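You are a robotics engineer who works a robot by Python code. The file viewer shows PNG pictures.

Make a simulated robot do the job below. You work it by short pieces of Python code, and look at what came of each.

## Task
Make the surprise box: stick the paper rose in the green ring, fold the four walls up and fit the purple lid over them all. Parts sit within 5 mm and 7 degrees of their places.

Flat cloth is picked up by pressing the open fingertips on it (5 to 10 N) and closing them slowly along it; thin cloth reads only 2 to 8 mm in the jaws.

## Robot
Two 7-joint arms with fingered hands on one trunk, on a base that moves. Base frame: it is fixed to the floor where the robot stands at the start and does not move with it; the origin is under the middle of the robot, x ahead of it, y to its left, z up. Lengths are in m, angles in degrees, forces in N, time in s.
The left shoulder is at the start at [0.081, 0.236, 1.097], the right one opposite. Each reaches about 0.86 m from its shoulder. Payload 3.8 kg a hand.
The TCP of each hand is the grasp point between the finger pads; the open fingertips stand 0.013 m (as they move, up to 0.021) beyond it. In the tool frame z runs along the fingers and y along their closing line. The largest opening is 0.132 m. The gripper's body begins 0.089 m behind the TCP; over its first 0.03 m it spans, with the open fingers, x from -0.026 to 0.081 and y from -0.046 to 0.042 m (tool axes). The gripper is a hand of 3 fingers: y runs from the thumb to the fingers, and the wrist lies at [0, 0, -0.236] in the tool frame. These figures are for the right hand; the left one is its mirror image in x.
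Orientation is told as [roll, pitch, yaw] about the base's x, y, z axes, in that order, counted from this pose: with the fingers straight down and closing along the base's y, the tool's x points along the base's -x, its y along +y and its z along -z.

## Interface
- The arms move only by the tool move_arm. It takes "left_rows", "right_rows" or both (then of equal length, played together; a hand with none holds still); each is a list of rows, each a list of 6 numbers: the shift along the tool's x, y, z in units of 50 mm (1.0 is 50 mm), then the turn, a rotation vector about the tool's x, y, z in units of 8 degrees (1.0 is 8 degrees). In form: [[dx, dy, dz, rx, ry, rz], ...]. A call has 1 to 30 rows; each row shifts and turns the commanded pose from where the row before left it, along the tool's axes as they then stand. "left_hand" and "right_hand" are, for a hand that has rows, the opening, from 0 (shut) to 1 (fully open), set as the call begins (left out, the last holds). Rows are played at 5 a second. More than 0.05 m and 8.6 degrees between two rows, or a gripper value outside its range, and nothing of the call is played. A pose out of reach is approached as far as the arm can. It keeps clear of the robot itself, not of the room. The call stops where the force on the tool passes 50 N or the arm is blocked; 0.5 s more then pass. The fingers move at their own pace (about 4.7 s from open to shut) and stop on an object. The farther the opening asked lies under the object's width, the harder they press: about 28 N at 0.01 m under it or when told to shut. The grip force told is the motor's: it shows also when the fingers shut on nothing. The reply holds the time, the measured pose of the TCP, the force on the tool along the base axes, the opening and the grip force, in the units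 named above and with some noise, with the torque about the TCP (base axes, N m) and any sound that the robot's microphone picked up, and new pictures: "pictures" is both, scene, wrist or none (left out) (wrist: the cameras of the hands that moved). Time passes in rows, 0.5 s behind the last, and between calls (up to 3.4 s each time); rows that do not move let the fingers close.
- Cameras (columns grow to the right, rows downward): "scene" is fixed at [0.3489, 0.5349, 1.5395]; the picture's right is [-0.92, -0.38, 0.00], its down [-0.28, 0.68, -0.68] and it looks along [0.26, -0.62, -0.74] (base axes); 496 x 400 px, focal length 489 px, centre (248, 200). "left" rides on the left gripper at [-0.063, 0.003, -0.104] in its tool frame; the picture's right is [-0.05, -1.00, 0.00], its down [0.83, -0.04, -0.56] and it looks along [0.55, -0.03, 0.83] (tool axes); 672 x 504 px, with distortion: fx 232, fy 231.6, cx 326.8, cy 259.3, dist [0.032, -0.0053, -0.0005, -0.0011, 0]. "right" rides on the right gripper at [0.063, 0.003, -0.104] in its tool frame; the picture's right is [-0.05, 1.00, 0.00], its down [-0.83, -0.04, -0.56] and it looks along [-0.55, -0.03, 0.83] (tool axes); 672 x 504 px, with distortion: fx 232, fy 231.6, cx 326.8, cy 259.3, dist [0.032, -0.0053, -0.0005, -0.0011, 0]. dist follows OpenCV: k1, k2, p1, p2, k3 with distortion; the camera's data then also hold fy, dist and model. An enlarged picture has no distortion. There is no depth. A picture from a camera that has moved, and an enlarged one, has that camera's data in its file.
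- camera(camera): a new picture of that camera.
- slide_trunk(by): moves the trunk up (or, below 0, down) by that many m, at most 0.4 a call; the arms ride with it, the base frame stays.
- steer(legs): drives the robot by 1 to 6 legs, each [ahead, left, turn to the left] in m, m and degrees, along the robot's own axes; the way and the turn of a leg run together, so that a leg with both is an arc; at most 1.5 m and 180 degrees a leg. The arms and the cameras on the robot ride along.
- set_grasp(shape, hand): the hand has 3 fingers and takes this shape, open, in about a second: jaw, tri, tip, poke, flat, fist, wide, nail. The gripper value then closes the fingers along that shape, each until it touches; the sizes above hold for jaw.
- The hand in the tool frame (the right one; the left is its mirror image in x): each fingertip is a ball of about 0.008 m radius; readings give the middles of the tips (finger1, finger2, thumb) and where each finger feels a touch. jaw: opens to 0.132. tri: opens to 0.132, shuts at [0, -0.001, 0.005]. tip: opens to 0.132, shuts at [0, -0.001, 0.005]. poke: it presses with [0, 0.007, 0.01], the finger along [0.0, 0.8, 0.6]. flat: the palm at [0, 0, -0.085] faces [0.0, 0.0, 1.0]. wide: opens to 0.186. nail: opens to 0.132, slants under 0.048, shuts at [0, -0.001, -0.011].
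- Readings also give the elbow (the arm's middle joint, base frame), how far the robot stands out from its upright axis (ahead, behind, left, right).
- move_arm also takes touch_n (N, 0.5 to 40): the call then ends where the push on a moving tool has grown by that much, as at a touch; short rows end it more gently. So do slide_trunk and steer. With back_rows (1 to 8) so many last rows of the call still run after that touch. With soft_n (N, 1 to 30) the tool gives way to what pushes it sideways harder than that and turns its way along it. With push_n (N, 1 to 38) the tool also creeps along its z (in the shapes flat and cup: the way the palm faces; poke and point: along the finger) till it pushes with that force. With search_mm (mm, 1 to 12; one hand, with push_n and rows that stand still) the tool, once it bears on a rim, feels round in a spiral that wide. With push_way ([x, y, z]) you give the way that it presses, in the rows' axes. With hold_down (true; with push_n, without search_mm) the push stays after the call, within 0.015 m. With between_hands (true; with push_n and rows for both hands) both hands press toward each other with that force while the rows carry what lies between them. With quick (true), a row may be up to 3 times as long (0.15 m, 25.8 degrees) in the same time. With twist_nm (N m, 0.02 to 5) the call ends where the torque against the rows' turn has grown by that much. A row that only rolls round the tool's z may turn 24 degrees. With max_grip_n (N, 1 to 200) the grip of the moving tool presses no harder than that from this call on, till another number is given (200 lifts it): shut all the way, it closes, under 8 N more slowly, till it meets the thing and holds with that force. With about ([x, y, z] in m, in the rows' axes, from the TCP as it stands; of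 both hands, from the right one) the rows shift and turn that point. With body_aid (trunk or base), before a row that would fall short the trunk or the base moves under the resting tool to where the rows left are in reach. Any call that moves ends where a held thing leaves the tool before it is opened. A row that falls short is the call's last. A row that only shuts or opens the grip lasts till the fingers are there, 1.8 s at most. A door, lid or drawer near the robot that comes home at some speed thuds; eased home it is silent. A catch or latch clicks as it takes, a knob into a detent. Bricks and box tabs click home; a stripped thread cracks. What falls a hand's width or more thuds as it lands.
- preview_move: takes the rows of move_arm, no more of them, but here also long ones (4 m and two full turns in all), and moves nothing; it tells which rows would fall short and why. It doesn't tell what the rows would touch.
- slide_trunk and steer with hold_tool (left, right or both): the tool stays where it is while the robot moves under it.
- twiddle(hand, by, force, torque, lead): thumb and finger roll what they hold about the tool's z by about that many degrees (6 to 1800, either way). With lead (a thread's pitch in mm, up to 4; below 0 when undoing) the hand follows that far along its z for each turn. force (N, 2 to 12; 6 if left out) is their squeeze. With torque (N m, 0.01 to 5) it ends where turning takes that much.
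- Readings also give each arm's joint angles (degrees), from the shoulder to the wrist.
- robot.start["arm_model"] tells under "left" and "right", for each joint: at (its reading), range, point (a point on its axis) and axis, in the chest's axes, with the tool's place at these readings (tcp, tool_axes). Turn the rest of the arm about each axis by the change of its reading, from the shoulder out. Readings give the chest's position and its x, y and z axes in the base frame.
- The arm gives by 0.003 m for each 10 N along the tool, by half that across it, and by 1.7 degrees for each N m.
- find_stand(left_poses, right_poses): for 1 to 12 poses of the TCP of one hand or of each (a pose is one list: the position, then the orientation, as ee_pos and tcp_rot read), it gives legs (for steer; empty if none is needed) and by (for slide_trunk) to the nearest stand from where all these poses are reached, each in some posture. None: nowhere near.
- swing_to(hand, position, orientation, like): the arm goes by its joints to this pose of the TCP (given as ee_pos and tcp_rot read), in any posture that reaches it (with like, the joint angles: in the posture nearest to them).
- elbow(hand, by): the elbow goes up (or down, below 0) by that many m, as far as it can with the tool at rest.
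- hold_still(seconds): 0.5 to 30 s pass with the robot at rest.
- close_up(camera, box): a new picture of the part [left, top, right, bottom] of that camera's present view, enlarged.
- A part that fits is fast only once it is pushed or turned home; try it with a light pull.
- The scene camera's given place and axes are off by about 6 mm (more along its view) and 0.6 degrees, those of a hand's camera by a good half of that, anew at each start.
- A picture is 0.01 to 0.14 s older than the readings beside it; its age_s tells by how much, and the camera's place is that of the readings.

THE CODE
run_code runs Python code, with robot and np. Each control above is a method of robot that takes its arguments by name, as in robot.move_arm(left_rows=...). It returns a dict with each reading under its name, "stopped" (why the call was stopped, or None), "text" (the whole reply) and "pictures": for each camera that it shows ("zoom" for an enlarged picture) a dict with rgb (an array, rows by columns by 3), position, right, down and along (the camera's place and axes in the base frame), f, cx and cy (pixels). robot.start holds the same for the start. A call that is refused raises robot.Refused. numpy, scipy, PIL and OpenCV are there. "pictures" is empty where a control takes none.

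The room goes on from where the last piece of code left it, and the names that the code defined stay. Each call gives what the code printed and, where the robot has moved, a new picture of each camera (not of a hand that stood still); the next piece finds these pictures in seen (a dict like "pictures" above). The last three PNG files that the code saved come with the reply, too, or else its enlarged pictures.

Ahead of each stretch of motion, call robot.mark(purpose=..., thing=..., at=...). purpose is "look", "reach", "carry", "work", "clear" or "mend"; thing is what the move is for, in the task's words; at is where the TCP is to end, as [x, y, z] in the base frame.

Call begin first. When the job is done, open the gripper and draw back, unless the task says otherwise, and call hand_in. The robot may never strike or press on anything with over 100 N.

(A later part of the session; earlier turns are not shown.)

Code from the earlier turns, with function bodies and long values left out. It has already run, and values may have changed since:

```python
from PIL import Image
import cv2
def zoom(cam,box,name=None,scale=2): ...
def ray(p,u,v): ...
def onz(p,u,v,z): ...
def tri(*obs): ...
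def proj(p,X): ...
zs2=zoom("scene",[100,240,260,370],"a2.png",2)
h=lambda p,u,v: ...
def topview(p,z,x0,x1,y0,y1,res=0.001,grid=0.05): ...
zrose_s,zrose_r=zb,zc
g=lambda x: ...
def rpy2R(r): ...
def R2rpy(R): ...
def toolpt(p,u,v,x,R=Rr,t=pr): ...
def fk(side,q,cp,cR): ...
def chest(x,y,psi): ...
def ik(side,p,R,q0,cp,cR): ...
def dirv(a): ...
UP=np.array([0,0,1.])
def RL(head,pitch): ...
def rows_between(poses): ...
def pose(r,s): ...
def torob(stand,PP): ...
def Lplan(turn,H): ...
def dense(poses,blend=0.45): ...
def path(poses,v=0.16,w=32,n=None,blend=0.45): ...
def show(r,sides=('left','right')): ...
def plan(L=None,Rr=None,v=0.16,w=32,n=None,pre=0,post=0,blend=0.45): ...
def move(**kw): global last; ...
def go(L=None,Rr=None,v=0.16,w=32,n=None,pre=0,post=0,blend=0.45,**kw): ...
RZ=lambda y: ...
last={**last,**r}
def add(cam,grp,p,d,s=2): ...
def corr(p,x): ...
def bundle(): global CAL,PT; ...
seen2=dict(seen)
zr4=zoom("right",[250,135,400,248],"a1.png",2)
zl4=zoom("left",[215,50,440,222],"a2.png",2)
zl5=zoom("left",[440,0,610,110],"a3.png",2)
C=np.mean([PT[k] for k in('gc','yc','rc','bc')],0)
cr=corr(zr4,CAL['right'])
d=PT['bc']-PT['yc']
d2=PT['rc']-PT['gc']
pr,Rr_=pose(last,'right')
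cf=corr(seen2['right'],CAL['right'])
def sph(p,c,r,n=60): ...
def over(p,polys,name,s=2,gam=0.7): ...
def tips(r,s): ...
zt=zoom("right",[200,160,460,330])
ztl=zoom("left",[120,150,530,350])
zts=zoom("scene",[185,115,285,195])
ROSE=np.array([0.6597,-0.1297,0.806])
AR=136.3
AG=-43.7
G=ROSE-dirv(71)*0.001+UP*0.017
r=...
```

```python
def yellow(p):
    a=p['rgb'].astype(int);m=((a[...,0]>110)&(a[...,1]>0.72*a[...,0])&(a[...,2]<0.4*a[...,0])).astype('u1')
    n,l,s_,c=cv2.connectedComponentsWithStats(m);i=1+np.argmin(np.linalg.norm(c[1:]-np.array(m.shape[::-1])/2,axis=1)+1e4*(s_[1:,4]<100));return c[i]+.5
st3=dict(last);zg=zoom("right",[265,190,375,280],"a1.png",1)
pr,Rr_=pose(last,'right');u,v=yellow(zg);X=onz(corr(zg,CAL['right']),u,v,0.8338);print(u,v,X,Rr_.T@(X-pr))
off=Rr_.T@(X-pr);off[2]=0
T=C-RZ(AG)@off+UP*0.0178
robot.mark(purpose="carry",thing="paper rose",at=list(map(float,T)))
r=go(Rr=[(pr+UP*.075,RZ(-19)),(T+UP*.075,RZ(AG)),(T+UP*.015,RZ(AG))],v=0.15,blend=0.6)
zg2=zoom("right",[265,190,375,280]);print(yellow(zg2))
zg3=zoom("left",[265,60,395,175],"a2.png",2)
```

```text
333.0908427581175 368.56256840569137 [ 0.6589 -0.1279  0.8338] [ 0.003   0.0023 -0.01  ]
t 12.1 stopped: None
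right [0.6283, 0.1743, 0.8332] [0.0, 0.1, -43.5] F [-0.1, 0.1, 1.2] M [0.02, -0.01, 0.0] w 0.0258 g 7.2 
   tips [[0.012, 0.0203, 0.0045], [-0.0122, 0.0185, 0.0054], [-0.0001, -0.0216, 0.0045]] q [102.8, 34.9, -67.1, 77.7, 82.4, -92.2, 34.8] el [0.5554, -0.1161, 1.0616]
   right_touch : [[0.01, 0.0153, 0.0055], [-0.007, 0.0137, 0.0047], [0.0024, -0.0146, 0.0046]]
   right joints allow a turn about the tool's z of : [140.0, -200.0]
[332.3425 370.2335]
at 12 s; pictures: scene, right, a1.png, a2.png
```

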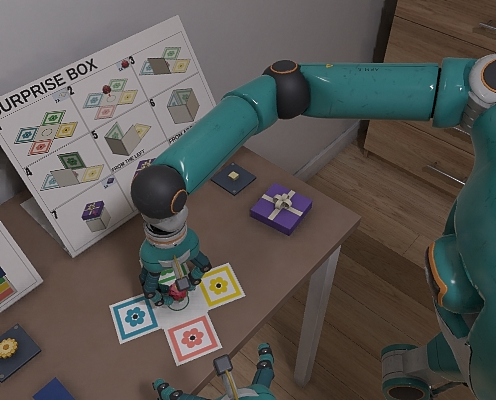

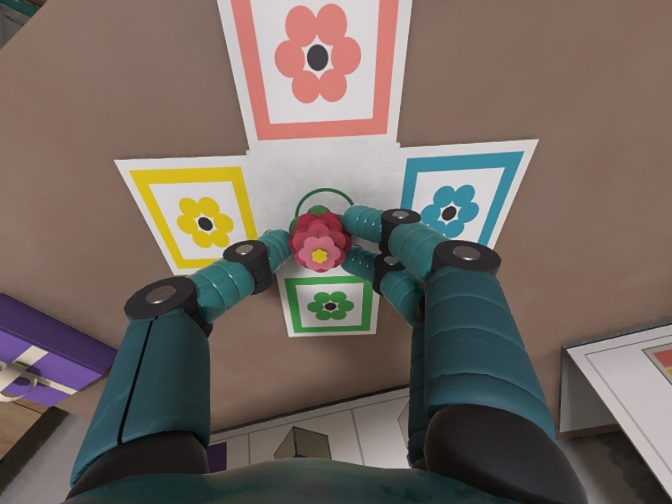

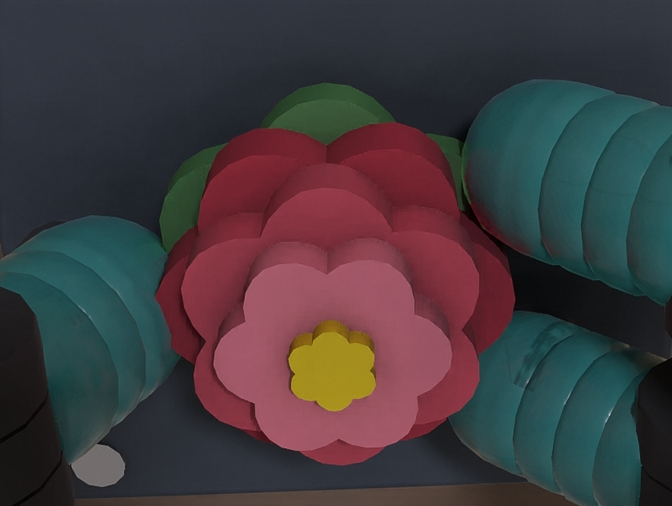

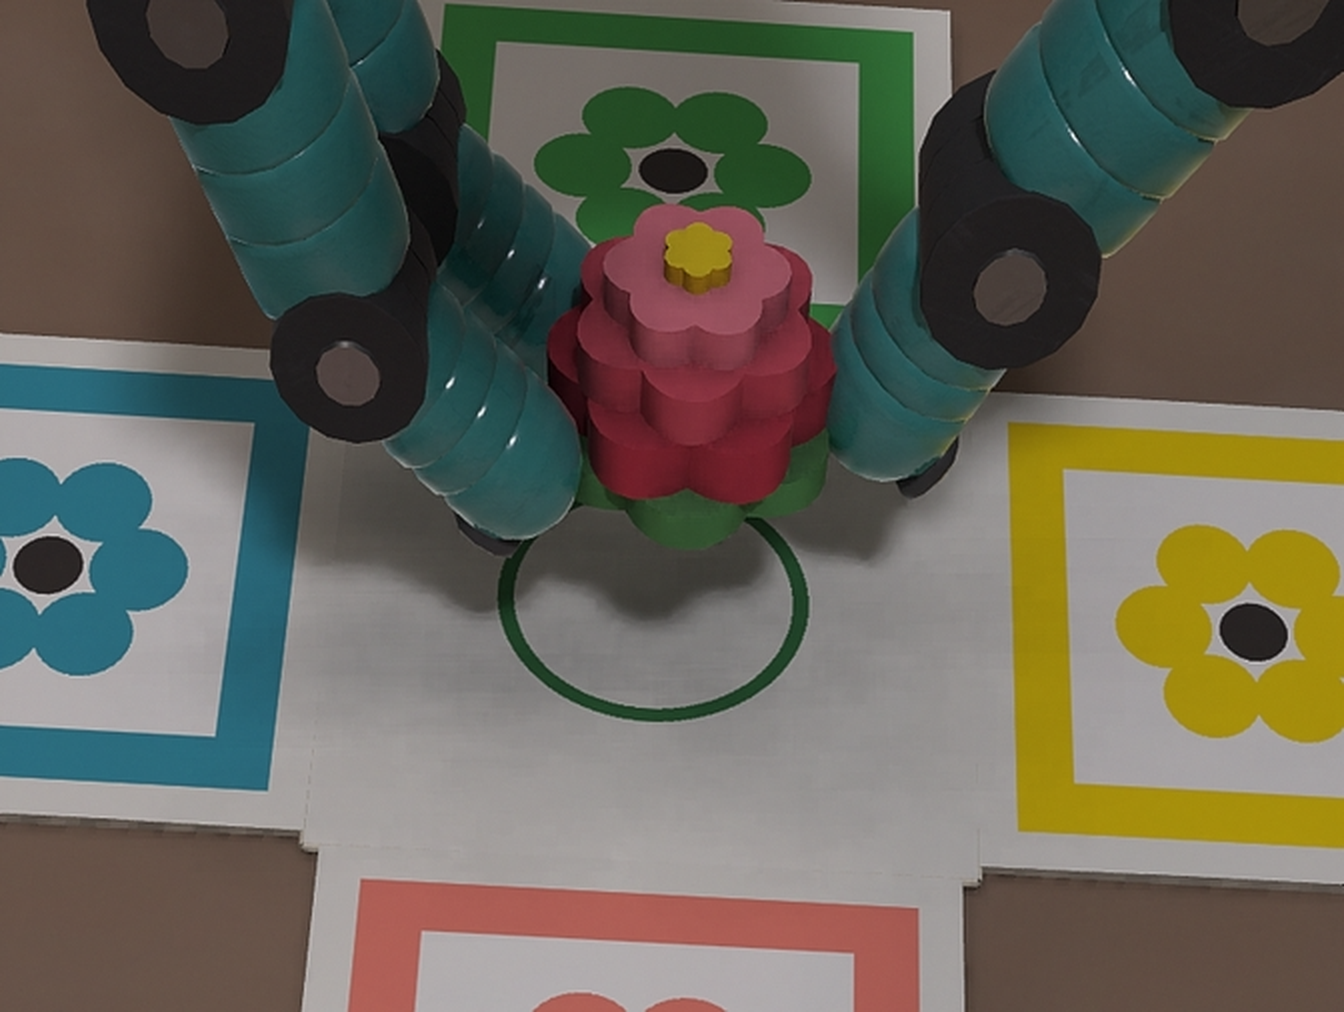

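```python
st4=dict(last);seen4=dict(seen)
zp=zoom("scene",[212,158,256,194],"a1.png",2)
zpl=zoom("left",[450,0,510,45],"a2.png",1)
zr5=zoom("right",[100,10,550,348],"a3.png",2)
print(tri((corr(zg2,CAL['right']),332.3,370.2),(corr(zg3,CAL['left']),698/2,250/2)))
print(tips(last,'right'))
```

```text
(array([0.627 , 0.1767, 0.8461]), [0.001, 0.001])
[array([0.6336, 0.1973, 0.8287]), array([0.6499, 0.1793, 0.8278]), array([0.6135, 0.1586, 0.8287])]
at 12 s; pictures: a1.png, a2.png, a3.png
```

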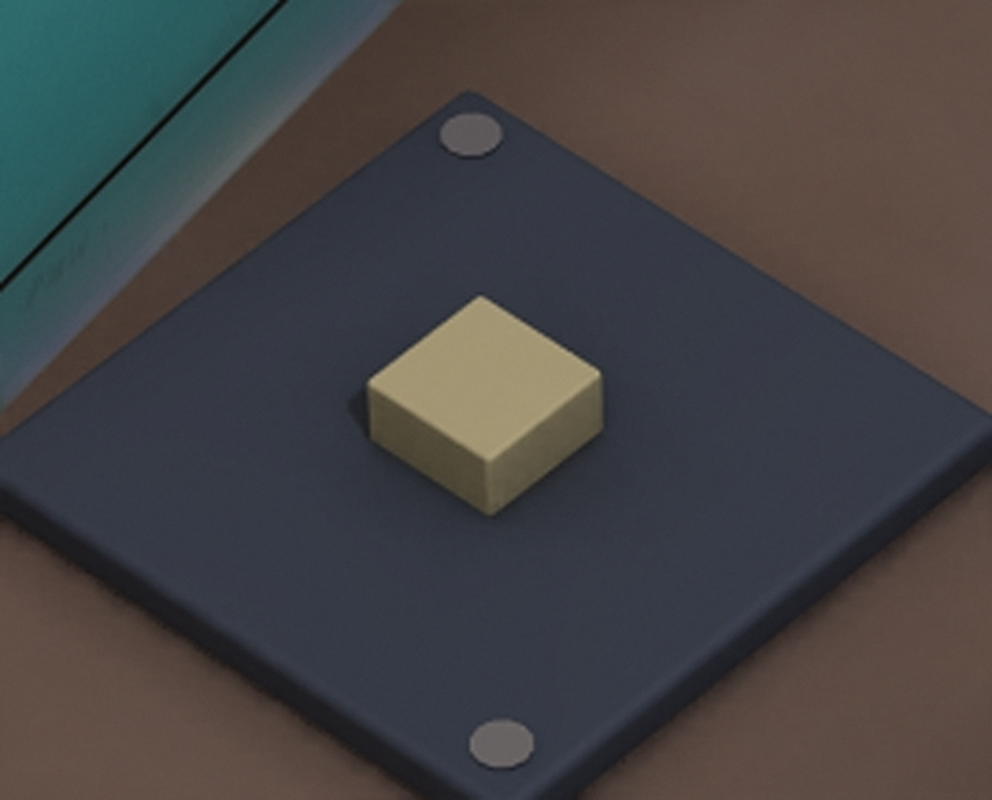

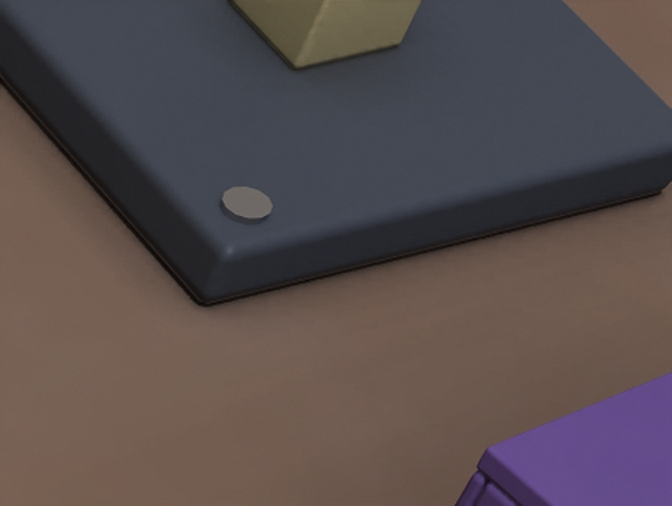

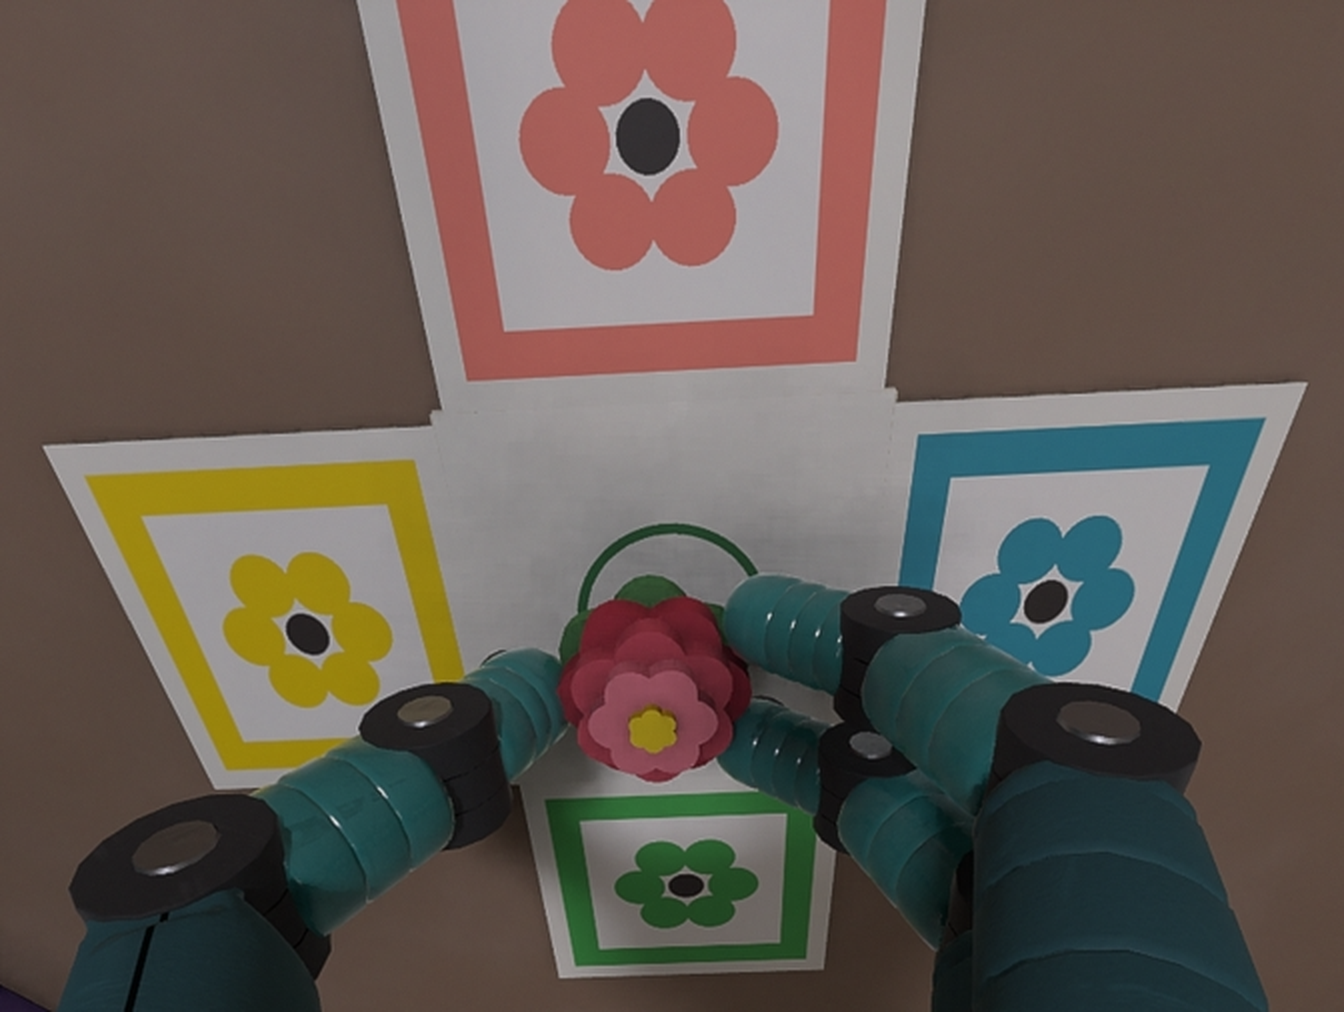

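```python
add('right','r4',zr5,dict(rc=(648,137),yc=(307,633),bc=(1045,601),gc=(686,885),y2=(43,445),b1=(1308,382),y1=(216,788),g2=(559,977),g1=(823,969)))
import io,contextlib
with contextlib.redirect_stdout(io.StringIO()): bundle()
print(CAL)
C=np.mean([PT[k] for k in('gc','yc','rc','bc')],0);print('C',C,PT['rose'])
cr=corr(zr5,CAL['right']);Cr=np.mean([onz(cr,u/2,v/2,C[2]) for u,v in [(648,137),(307,633),(1045,601),(686,885)]],0)
pr,Rr_=pose(last,'right');zt_=pr[2]+PT['rose'][2]-0.8238
Xr=onz(corr(zg2,CAL['right']),332.3,370.2,zt_);Xl=onz(corr(zg3,CAL['left']),349,125,zt_)
print(Cr,Xr,Xl)
print('rose-ring in tool axes',Rr_.T@(Xr-Cr),Rr_.T@(Xl-C))
# leaves / dark red centre
for nm,(u1,v1,u2,v2),dz in [('pink',(215,360,451,355),.002),('dark',(156,300,515,298),.011)]:
    c_=corr(zg2,CAL['right']);a=onz(c_,u1,v1+1.5,zt_-dz);b=onz(c_,u2,v2+1.5,zt_-dz);print(nm,Rr_.T@((a+b)/2-Cr),np.linalg.norm(a-b),np.degrees(np.arctan2(*(b-a)[[1,0]])))
```

```text
{'scene': array([-0.0018,  0.0016,  0.0017, -0.0009, -0.0009,  0.0023]), 'left': array([-0.0006, -0.0019, -0.002 ,  0.0014, -0.0072,  0.0002]), 'right': array([0.0037, 0.0032, 0.0024, 0.0036, 0.0021, 0.0005])}
C [0.6308 0.1772 0.802 ] [ 0.6608 -0.1295  0.8348]
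[0.631  0.1777 0.802 ] [0.6292 0.1754 0.8442] [0.6297 0.174  0.8442]
rose-ring in tool axes [-0.0001 -0.0029 -0.0422] [-0.0013 -0.0031 -0.0422]
pink [-0.0003 -0.0029 -0.0402] 0.020050705315026025 44.997057100268755
dark [ 0.0003 -0.0029 -0.0312] 0.032460160420664255 43.93892296553122
at 12 s; pictures: none, as the robot has not moved
```

```python
T=pr+Rr_[:,1]*0.0029;T[2]=0.8135
robot.mark(purpose="carry",thing="paper rose",at=list(map(float,T)))
rows=[[0,.03,.08,0,0,0],[0,.028,.08,0,0,0],[0,0,.06,0,0,0],[0,0,.04,0,0,0]]+[[0,0,.02,0,0,0]]*7
r=move(right_rows=rows,touch_n=2.0)
zg3=zoom("left",[265,60,395,175],"a2.png",2)
```

```text
t 14.9 stopped: stopped in row 11 (right hand): the force on the tool changed by as much as was asked; the commanded pose now lies on the row's line, as far along as the tool got
right [0.6307, 0.1762, 0.8168] [0.0, 0.1, -43.5] F [0.2, 0.1, 1.1] M [0.04, -0.02, 0.02] w 0.0246 g 8.5 
   tips [[0.012, 0.0203, 0.0045], [-0.0122, 0.0185, 0.0054], [-0.0001, -0.0216, 0.0045]] q [101.5, 33.8, -67.7, 76.2, 81.0, -90.7, 33.9] el [0.5505, -0.1153, 1.0502]
   right_touch : [[0.0103, 0.0154, 0.0064], [-0.0073, 0.0141, 0.0052], [0.0006, -0.0156, 0.0042]]
   right joints allow a turn about the tool's z of : [140.0, -200.0]
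   stopped in row 11 (right hand) : the force on the tool changed by as much as was asked; the commanded pose now lies on the row's line, as far along as the tool got
at 15 s; pictures: scene, right, a2.png
```

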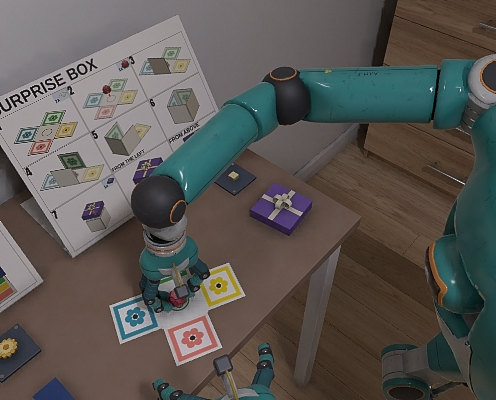

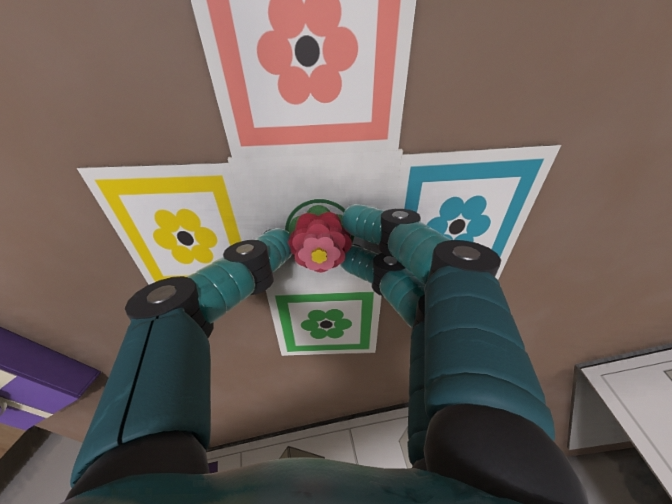

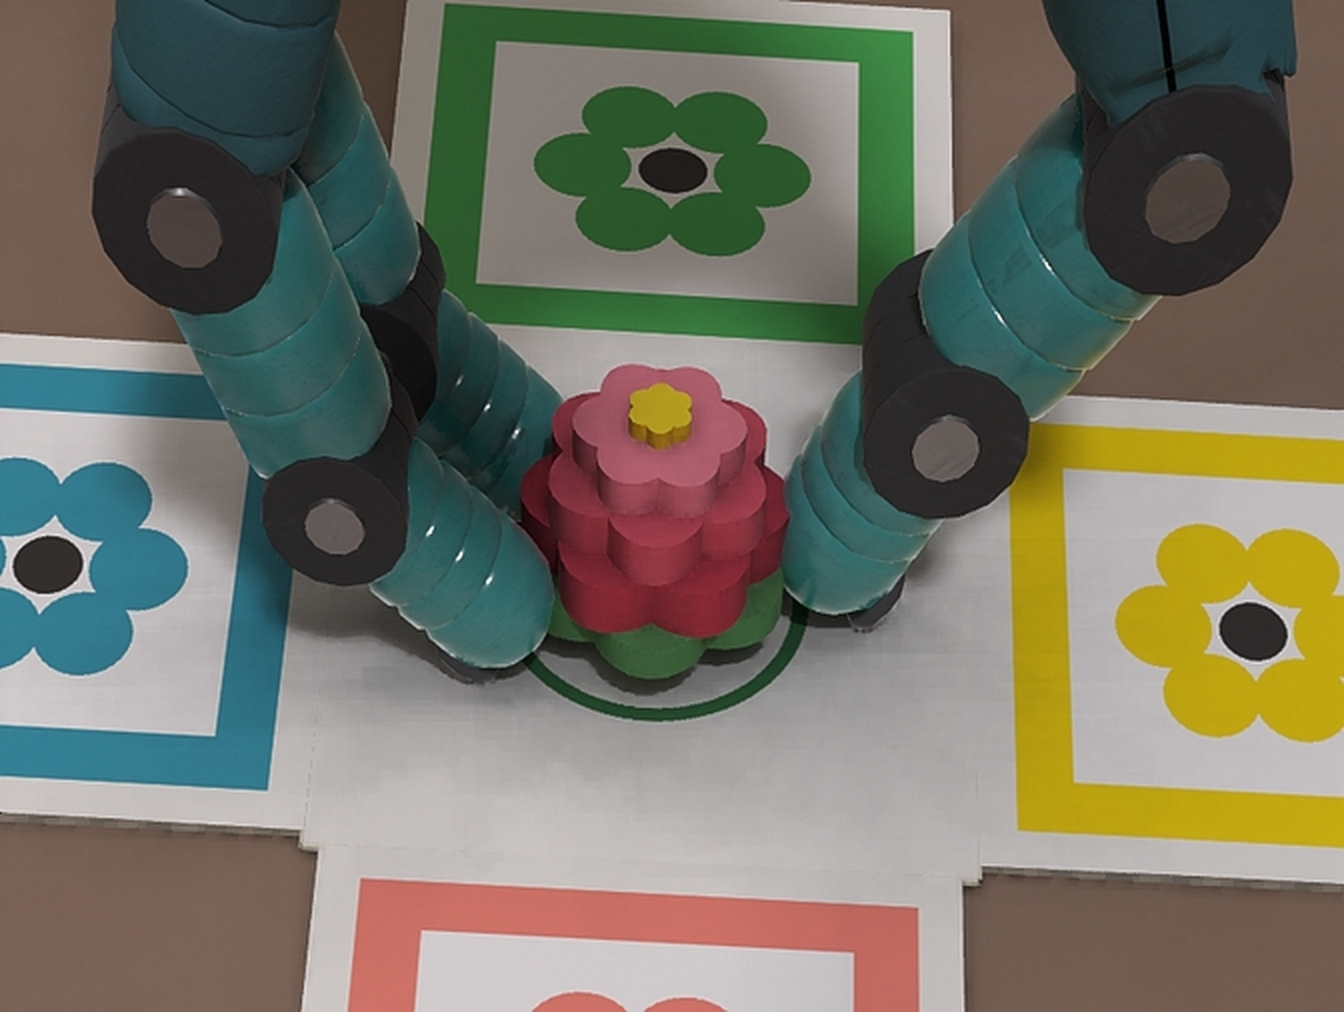

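```python
robot.mark(purpose="carry",thing="paper rose",at=[0.6307,0.1762,0.8185])
r=move(right_rows=[[0.]*6,[0,0,-.01,0,0,0],[0,0,-.012,0,0,0],[0,0,-.012,0,0,0]],right_hand=0.27)
zg3=zoom("left",[265,60,395,175],"a2.png",2)
zg2=zoom("right",[265,185,375,280],"a1.png",1)
```

```text
t 16.9 stopped: None
right [0.6304, 0.1751, 0.8169] [0.0, 0.1, -43.5] F [-0.5, 0.0, 0.4] M [0.01, -0.01, -0.02] w 0.0349 g 0.1 
   tips [[0.0118, 0.0256, 0.0049], [-0.0114, 0.0247, 0.0052], [-0.0003, -0.0271, 0.0036]] q [101.5, 34.0, -67.6, 76.7, 81.1, -90.9, 34.1] el [0.5538, -0.114, 1.0512]
   right joints allow a turn about the tool's z of : [140.0, -200.0]
at 17 s; pictures: scene, right, a2.png, a1.png
```

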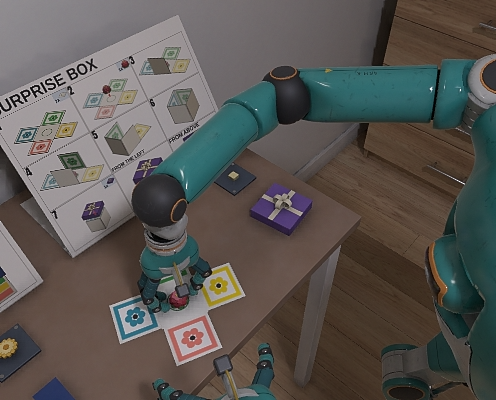

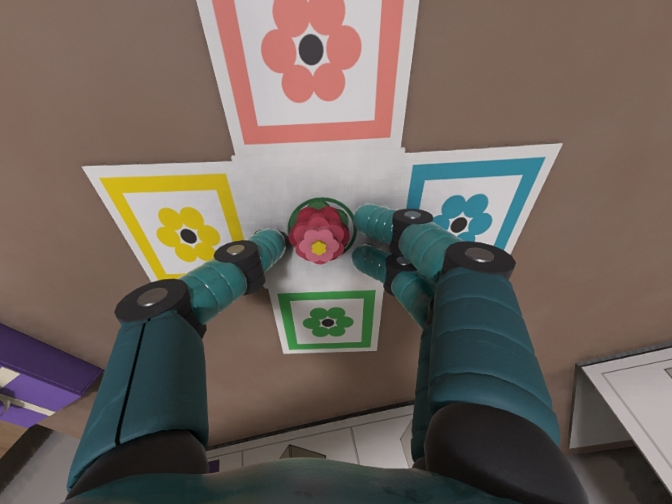

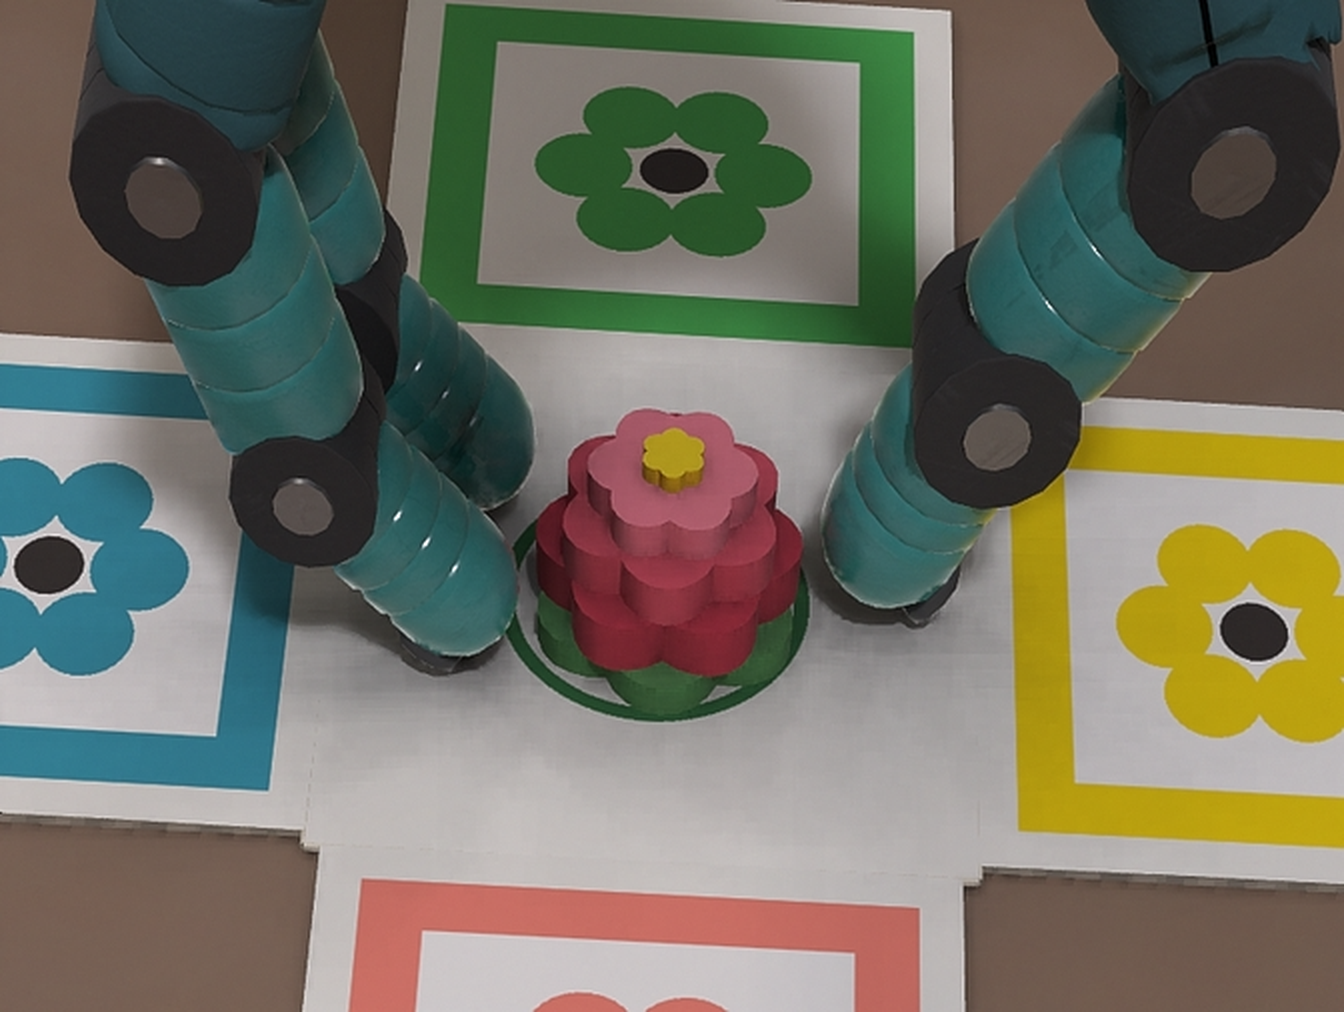

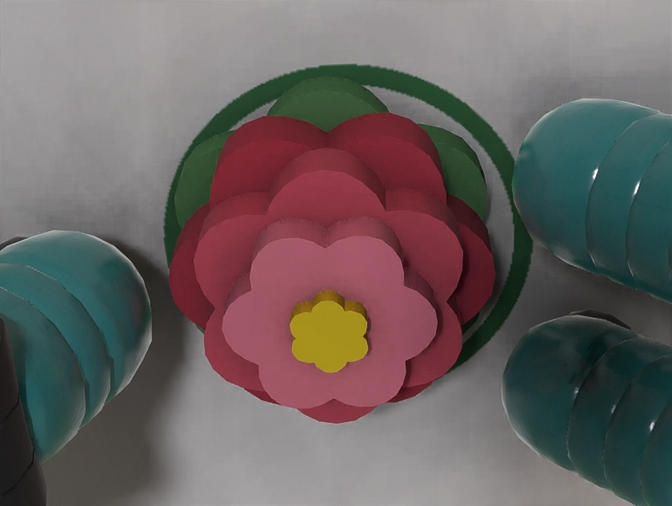

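```python
robot.mark(purpose="work",thing="paper rose",at=[0.6307,0.1765,0.8175])
r=move(right_rows=[[.008,.016,-.015,0,0,0],[.006,.012,-.013,0,0,0],[0.]*6,[0.]*6,[0.]*6],right_hand=0.0,max_grip_n=12)
zg2=zoom("right",[265,185,375,280],"a1.png",1)
r=move(right_rows=[[0.]*6]*10,push_n=8)
zg3=zoom("left",[265,60,395,175],"a2.png",2)
```

```text
t 18.3 stopped: None
right [0.6302, 0.1753, 0.8201] [0.1, 0.1, -43.5] F [-0.4, 0.1, 0.9] M [0.0, 0.01, 0.01] w 0.023 g 9.5 
   tips [[0.0119, 0.0213, 0.006], [-0.0118, 0.0164, 0.0054], [-0.0003, -0.0196, 0.004]] q [101.7, 33.9, -67.5, 76.3, 81.2, -91.1, 34.0] el [0.5565, -0.11, 1.058]
   left_mean force : [0.02, 0.0, 0.48]
   right_mean force : [-0.03, 0.06, 0.28]
   right_touch : [[0.0097, 0.0151, 0.0071], [-0.0082, 0.013, 0.0076], [0.0023, -0.014, 0.0066]]
   right joints allow a turn about the tool's z of : [140.0, -200.0]
t 20.4 stopped: None
right [0.6306, 0.1771, 0.817] [0.3, 0.2, -43.4] F [0.0, -1.2, 6.7] M [0.01, 0.0, 0.0] w 0.0242 g 11.8 
   tips [[0.0119, 0.0202, 0.0051], [-0.0121, 0.016, 0.0049], [0.0001, -0.0204, 0.0042]] q [101.6, 33.6, -67.5, 75.9, 81.0, -90.9, 33.8] el [0.5508, -0.1114, 1.0533]
   left_mean force : [0.08, -0.15, 0.06]
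   right_mean force : [-0.32, -1.38, 6.77]
   right_touch : [[0.0093, 0.0158, 0.0075], [-0.008, 0.0127, 0.0069], [0.001, -0.0148, 0.0057]]
   right joints allow a turn about the tool's z of : [140.0, -200.0]
at 20 s; pictures: scene, right, a1.png, a2.png
```

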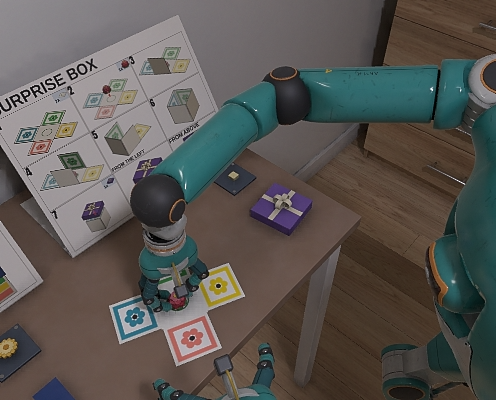

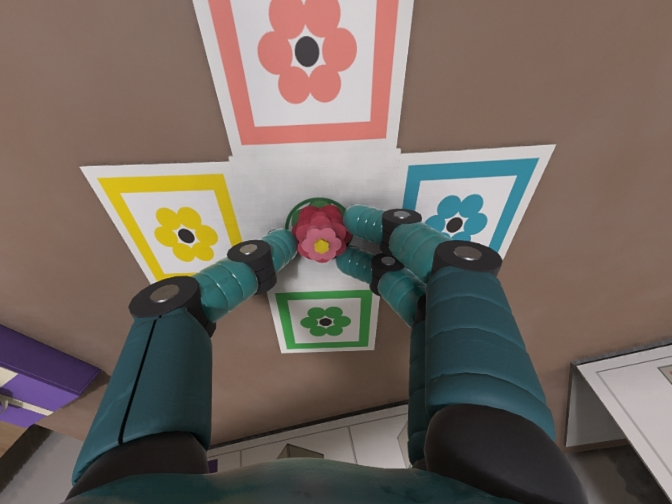

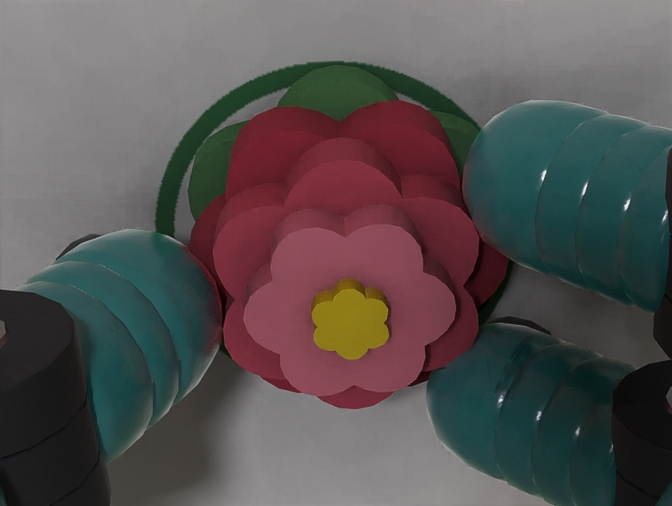

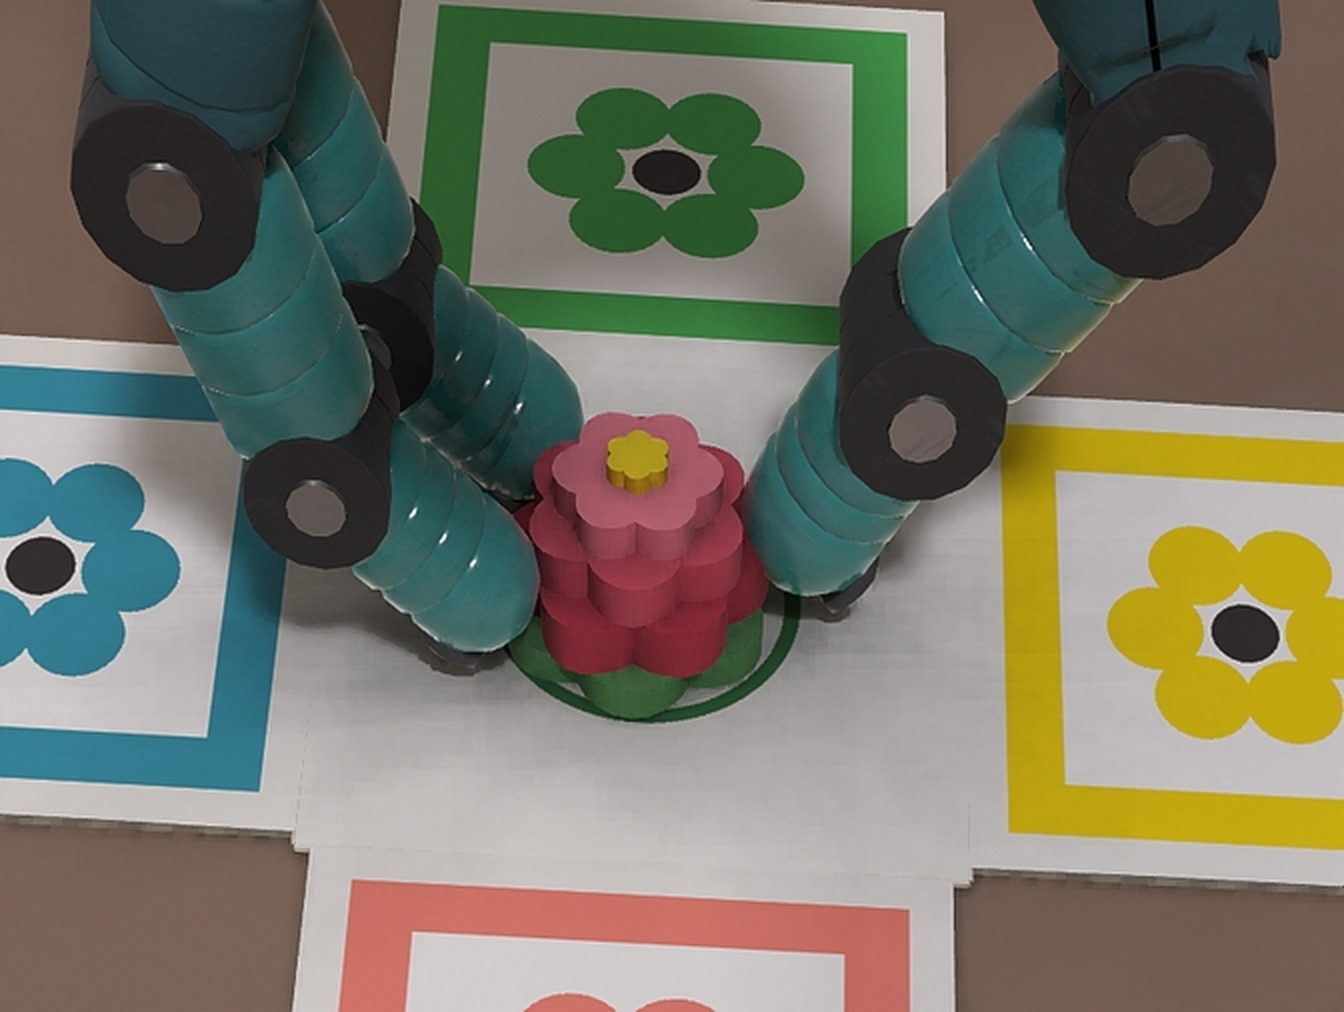

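```python
zg2=zoom("right",[265,185,375,280]);print(yellow(zg2))
robot.mark(purpose="work",thing="paper rose",at=[0.6306,0.1771,0.837])
r=move(right_rows=[[0,0,-z,0,0,0] for z in (.03,.05,.07,.09,.09,.07,.04)])
zg2=zoom("right",[265,185,375,280],"a1.png",1);print(yellow(zg2))
zg3=zoom("left",[200,30,460,225],"a2.png",2)
```

```text
[343.5151 328.2357]
t 22.3 stopped: None
right [0.6315, 0.176, 0.8354] [0.0, 0.2, -43.5] F [-0.5, 0.0, -0.3] M [-0.03, -0.01, -0.02] w 0.0186 g 9.0 
   tips [[0.0121, 0.0178, 0.0041], [-0.0122, 0.0155, 0.0043], [0.0003, -0.0152, 0.0032]] q [102.9, 34.2, -66.5, 76.6, 82.0, -92.7, 34.1] el [0.5527, -0.1114, 1.0623]
   right_touch : [[0.0069, 0.0162, 0.0119], [-0.0069, 0.0128, 0.0132], [0.0011, -0.0091, 0.0065]]
   right joints allow a turn about the tool's z of : [140.0, -200.0]
[347.6956 287.9637]
at 22 s; pictures: scene, right, a1.png, a2.png
```

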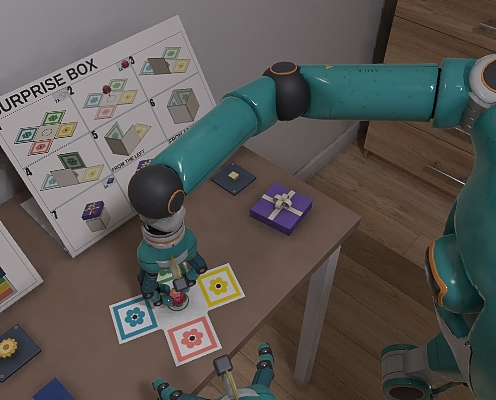

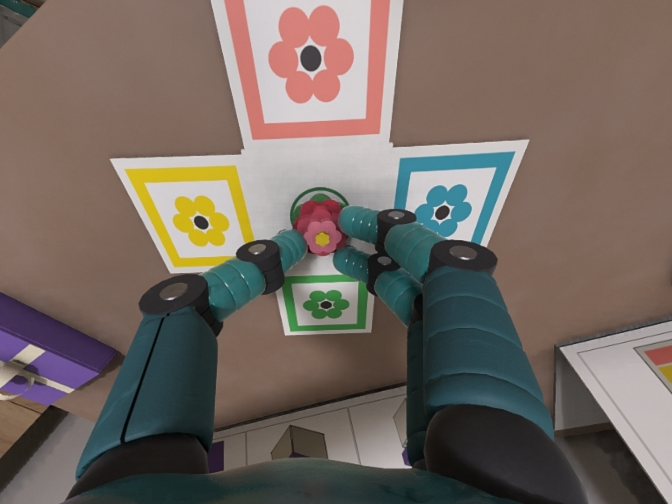

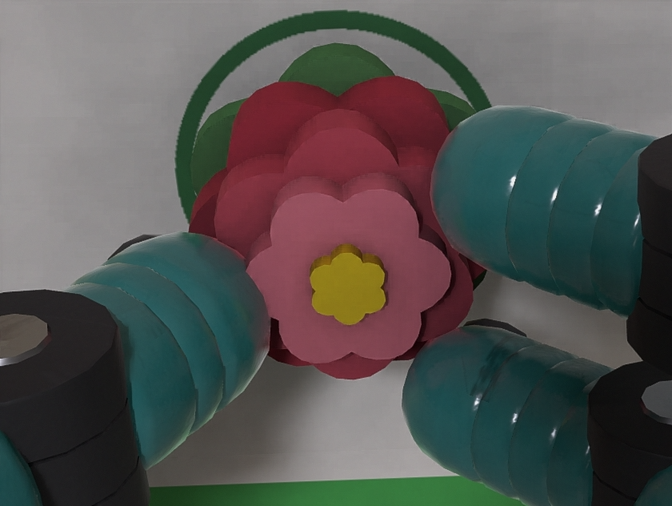

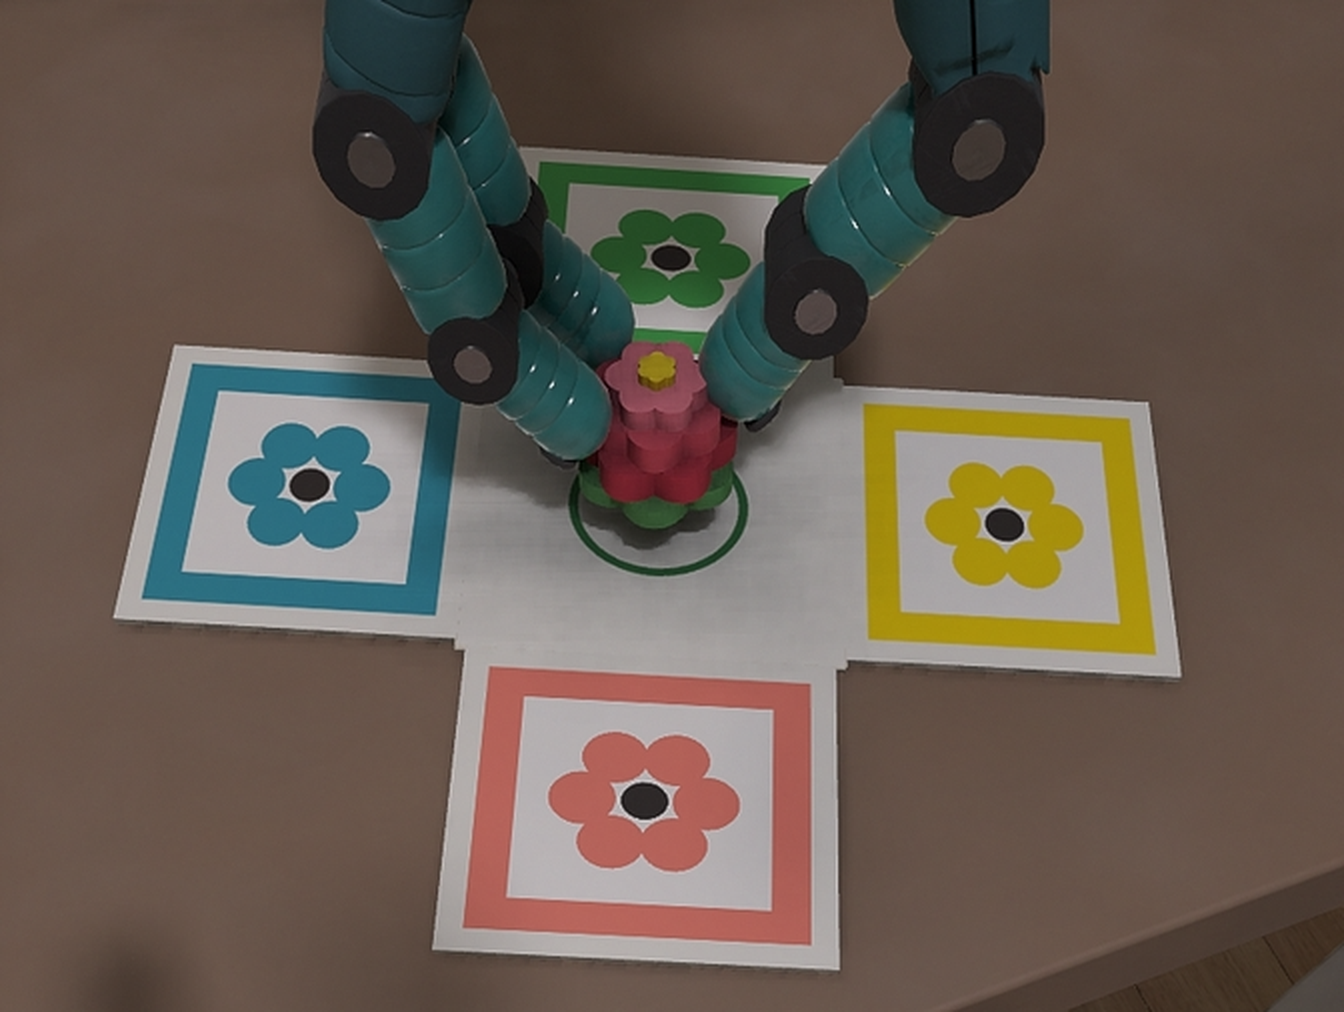

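```python
def dots(p,thr=55,amin=25):
    a=p['rgb'].astype(int);m=((a.max(2)<thr)&(a.max(2)-a.min(2)<18)).astype('u1')
    n,l,s_,c=cv2.connectedComponentsWithStats(m);return [(tuple(np.round(c[i]+.5,2)),s_[i,4]) for i in range(1,n) if s_[i,4]>amin]
zs4=zoom("scene",[100,240,260,370],"a1.png",2)
print(dots(zs2));print(dots(zs4))
zl6=zoom("left",[215,50,440,222]);print(dots(zl4,amin=150));print([d for d in dots(zl6,amin=150) if d[1]<600])
print(r['text'])
```

```text
[((np.float64(201.45), np.float64(84.83)), np.int32(142)), ((np.float64(366.93), np.float64(140.54)), np.int32(158)), ((np.float64(392.49), np.float64(195.13)), np.int32(172)), ((np.float64(110.34), np.float64(236.12)), np.int32(176)), ((np.float64(286.71), np.float64(301.42)), np.int32(202)), ((np.float64(307.13), np.float64(361.29)), np.int32(188))]
[((np.float64(160.82), np.float64(19.29)), np.int32(47)), ((np.float64(308.19), np.float64(85.82)), np.int32(866)), ((np.float64(142.32), np.float64(131.72)), np.int32(1850)), ((np.float64(264.42), np.float64(131.67)), np.int32(1068)), ((np.float64(185.44), np.float64(170.77)), np.int32(968)), ((np.float64(366.53), np.float64(141.8)), np.int32(157)), ((np.float64(109.5), np.float64(237.0)), np.int32(176)), ((np.float64(285.76), np.float64(302.67)), np.int32(192)), ((np.float64(493.07), np.float64(347.18)), np.int32(106)), ((np.float64(377.98), np.float64(375.94)), np.int32(390)), ((np.float64(490.39), np.float64(387.04)), np.int32(244))]
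[((np.float64(346.98), np.float64(85.19)), np.int32(241)), ((np.float64(138.42), np.float64(215.9)), np.int32(319)), ((np.float64(539.61), np.float64(239.24)), np.int32(310)), ((np.float64(331.71), np.float64(398.41)), np.int32(426))]
[((np.float64(342.97), np.float64(86.18)), np.int32(247)), ((np.float64(134.75), np.float64(217.15)), np.int32(308)), ((np.float64(321.02), np.float64(240.81)), np.int32(295)), ((np.float64(535.47), np.float64(240.04)), np.int32(305)), ((np.float64(328.0), np.float64(399.24)), np.int32(351))]
t: 22.3
left_ee_pos: [0.4996, 0.2978, 0.8888]
left_tcp_rot: [0.1, -52.0, -43.7]
left_wrist_force: [-0.3, -0.5, 0.1]
left_moment: [-0.02, 0.03, 0.0]
left_width: 0.1321
left_gripper_force: 0.0
left_shape: jaw
left_fingertips: [[-0.0127, 0.074, 0.0049], [0.012, 0.0737, 0.005], [0.0003, -0.0751, 0.0047]]
left_joint angles: [46.4, 76.6, -23.5, 129.7, -98.3, 44.1, -94.9]
left_elbow: [0.1211, 0.5961, 1.0107]
right_ee_pos: [0.6315, 0.176, 0.8354]
right_tcp_rot: [0.0, 0.2, -43.5]
right_wrist_force: [-0.5, 0.0, -0.3]
right_moment: [-0.03, -0.01, -0.02]
right_width: 0.0186
right_gripper_force: 9.0
right_shape: jaw
right_fingertips: [[0.0121, 0.0178, 0.0041], [-0.0122, 0.0155, 0.0043], [0.0003, -0.0152, 0.0032]]
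right_touch: [[0.0069, 0.0162, 0.0119], [-0.0069, 0.0128, 0.0132], [0.0011, -0.0091, 0.0065]]
right_joint angles: [102.9, 34.2, -66.5, 76.6, 82.0, -92.7, 34.1]
right_elbow: [0.5527, -0.1114, 1.0623]
right joints allow a turn about the tool's z of: [140.0, -200.0]
trunk travel left (down, up): [-0.394, 0.088]
robot x, y, heading: [0.0888, 0.0297, 17.2]
stands out: [0.62, 0.28, 0.603, 0.344]
chest position: [0.124, 0.0417, 1.0945]
chest axes: [[0.868, 0.2695, -0.4171], [-0.2965, 0.955, 0.0], [0.3983, 0.1237, 0.9089]]
at 22 s; pictures: a1.png
```

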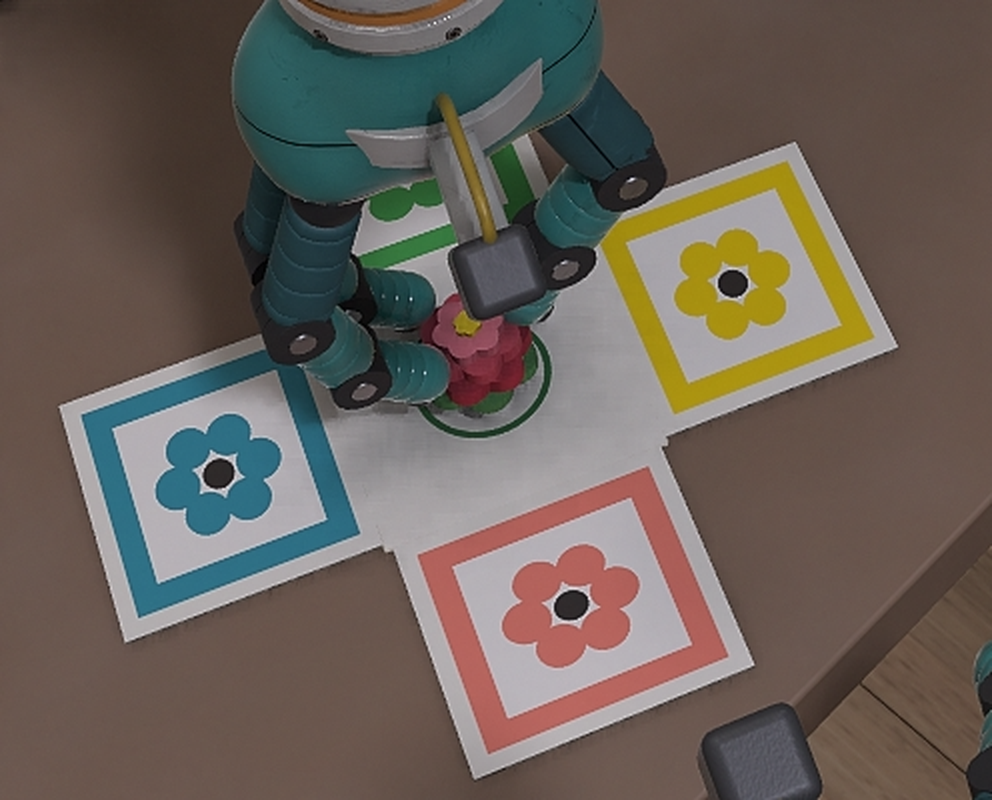

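```python
def near(p,X,**k):
    uv=proj(p,X)[0];D=[np.array(d[0],float) for d in dots(p,**k)];return min(D,key=lambda d:np.linalg.norm(d-uv))
zr5=zoom("right",[100,10,550,348]);cr=corr(zr5,CAL['right'])
W={k:onz(cr,*near(cr,PT[k]),0.802) for k in('rc','yc','bc','gc')};print(W)
Cr=np.mean(list(W.values()),0);print(Cr)
pr,Rr_=pose(last,'right')
zg2=zoom("right",[265,185,375,280]);zg3=zoom("left",[265,60,395,175],"a2.png",2)
X,er=tri((corr(zg2,CAL['right']),*yellow(zg2)),(corr(zg3,CAL['left']),*yellow(zg3)),(corr(zs4,CAL['scene']),465/2,320/2));print(X,er)
c_=corr(zg2,CAL['right'])
for z in (0.828,0.830,0.832,0.834):
    a=onz(c_,246,282,z-.002);b=onz(c_,450,270,z-.002)
    print(z,Rr_.T@(onz(c_,*yellow(zg2),z)-Cr),np.linalg.norm(a-b),np.degrees(np.arctan2(*(b-a)[[1,0]])))
```

```text
{'rc': array([0.5775, 0.2288, 0.802 ]), 'yc': array([0.5786, 0.1234, 0.802 ]), 'bc': array([0.6831, 0.2318, 0.802 ]), 'gc': array([0.6851, 0.1252, 0.802 ])}
[0.6311 0.1773 0.802 ]
[0.6293 0.1814 0.8373] [0.0003, 0.0001, 0.0003]
0.828 [-0.0006  0.0012 -0.026 ] 0.020919601834969496 47.28370944907026
0.83 [ 0.0005  0.0013 -0.028 ] 0.020547593980532335 47.28370944907015
0.832 [ 0.0016  0.0014 -0.03  ] 0.02017558612609515 47.28370944906998
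0.834 [ 0.0026  0.0015 -0.032 ] 0.01980357827165791 47.2837094490701
at 22 s; pictures: a2.png
```

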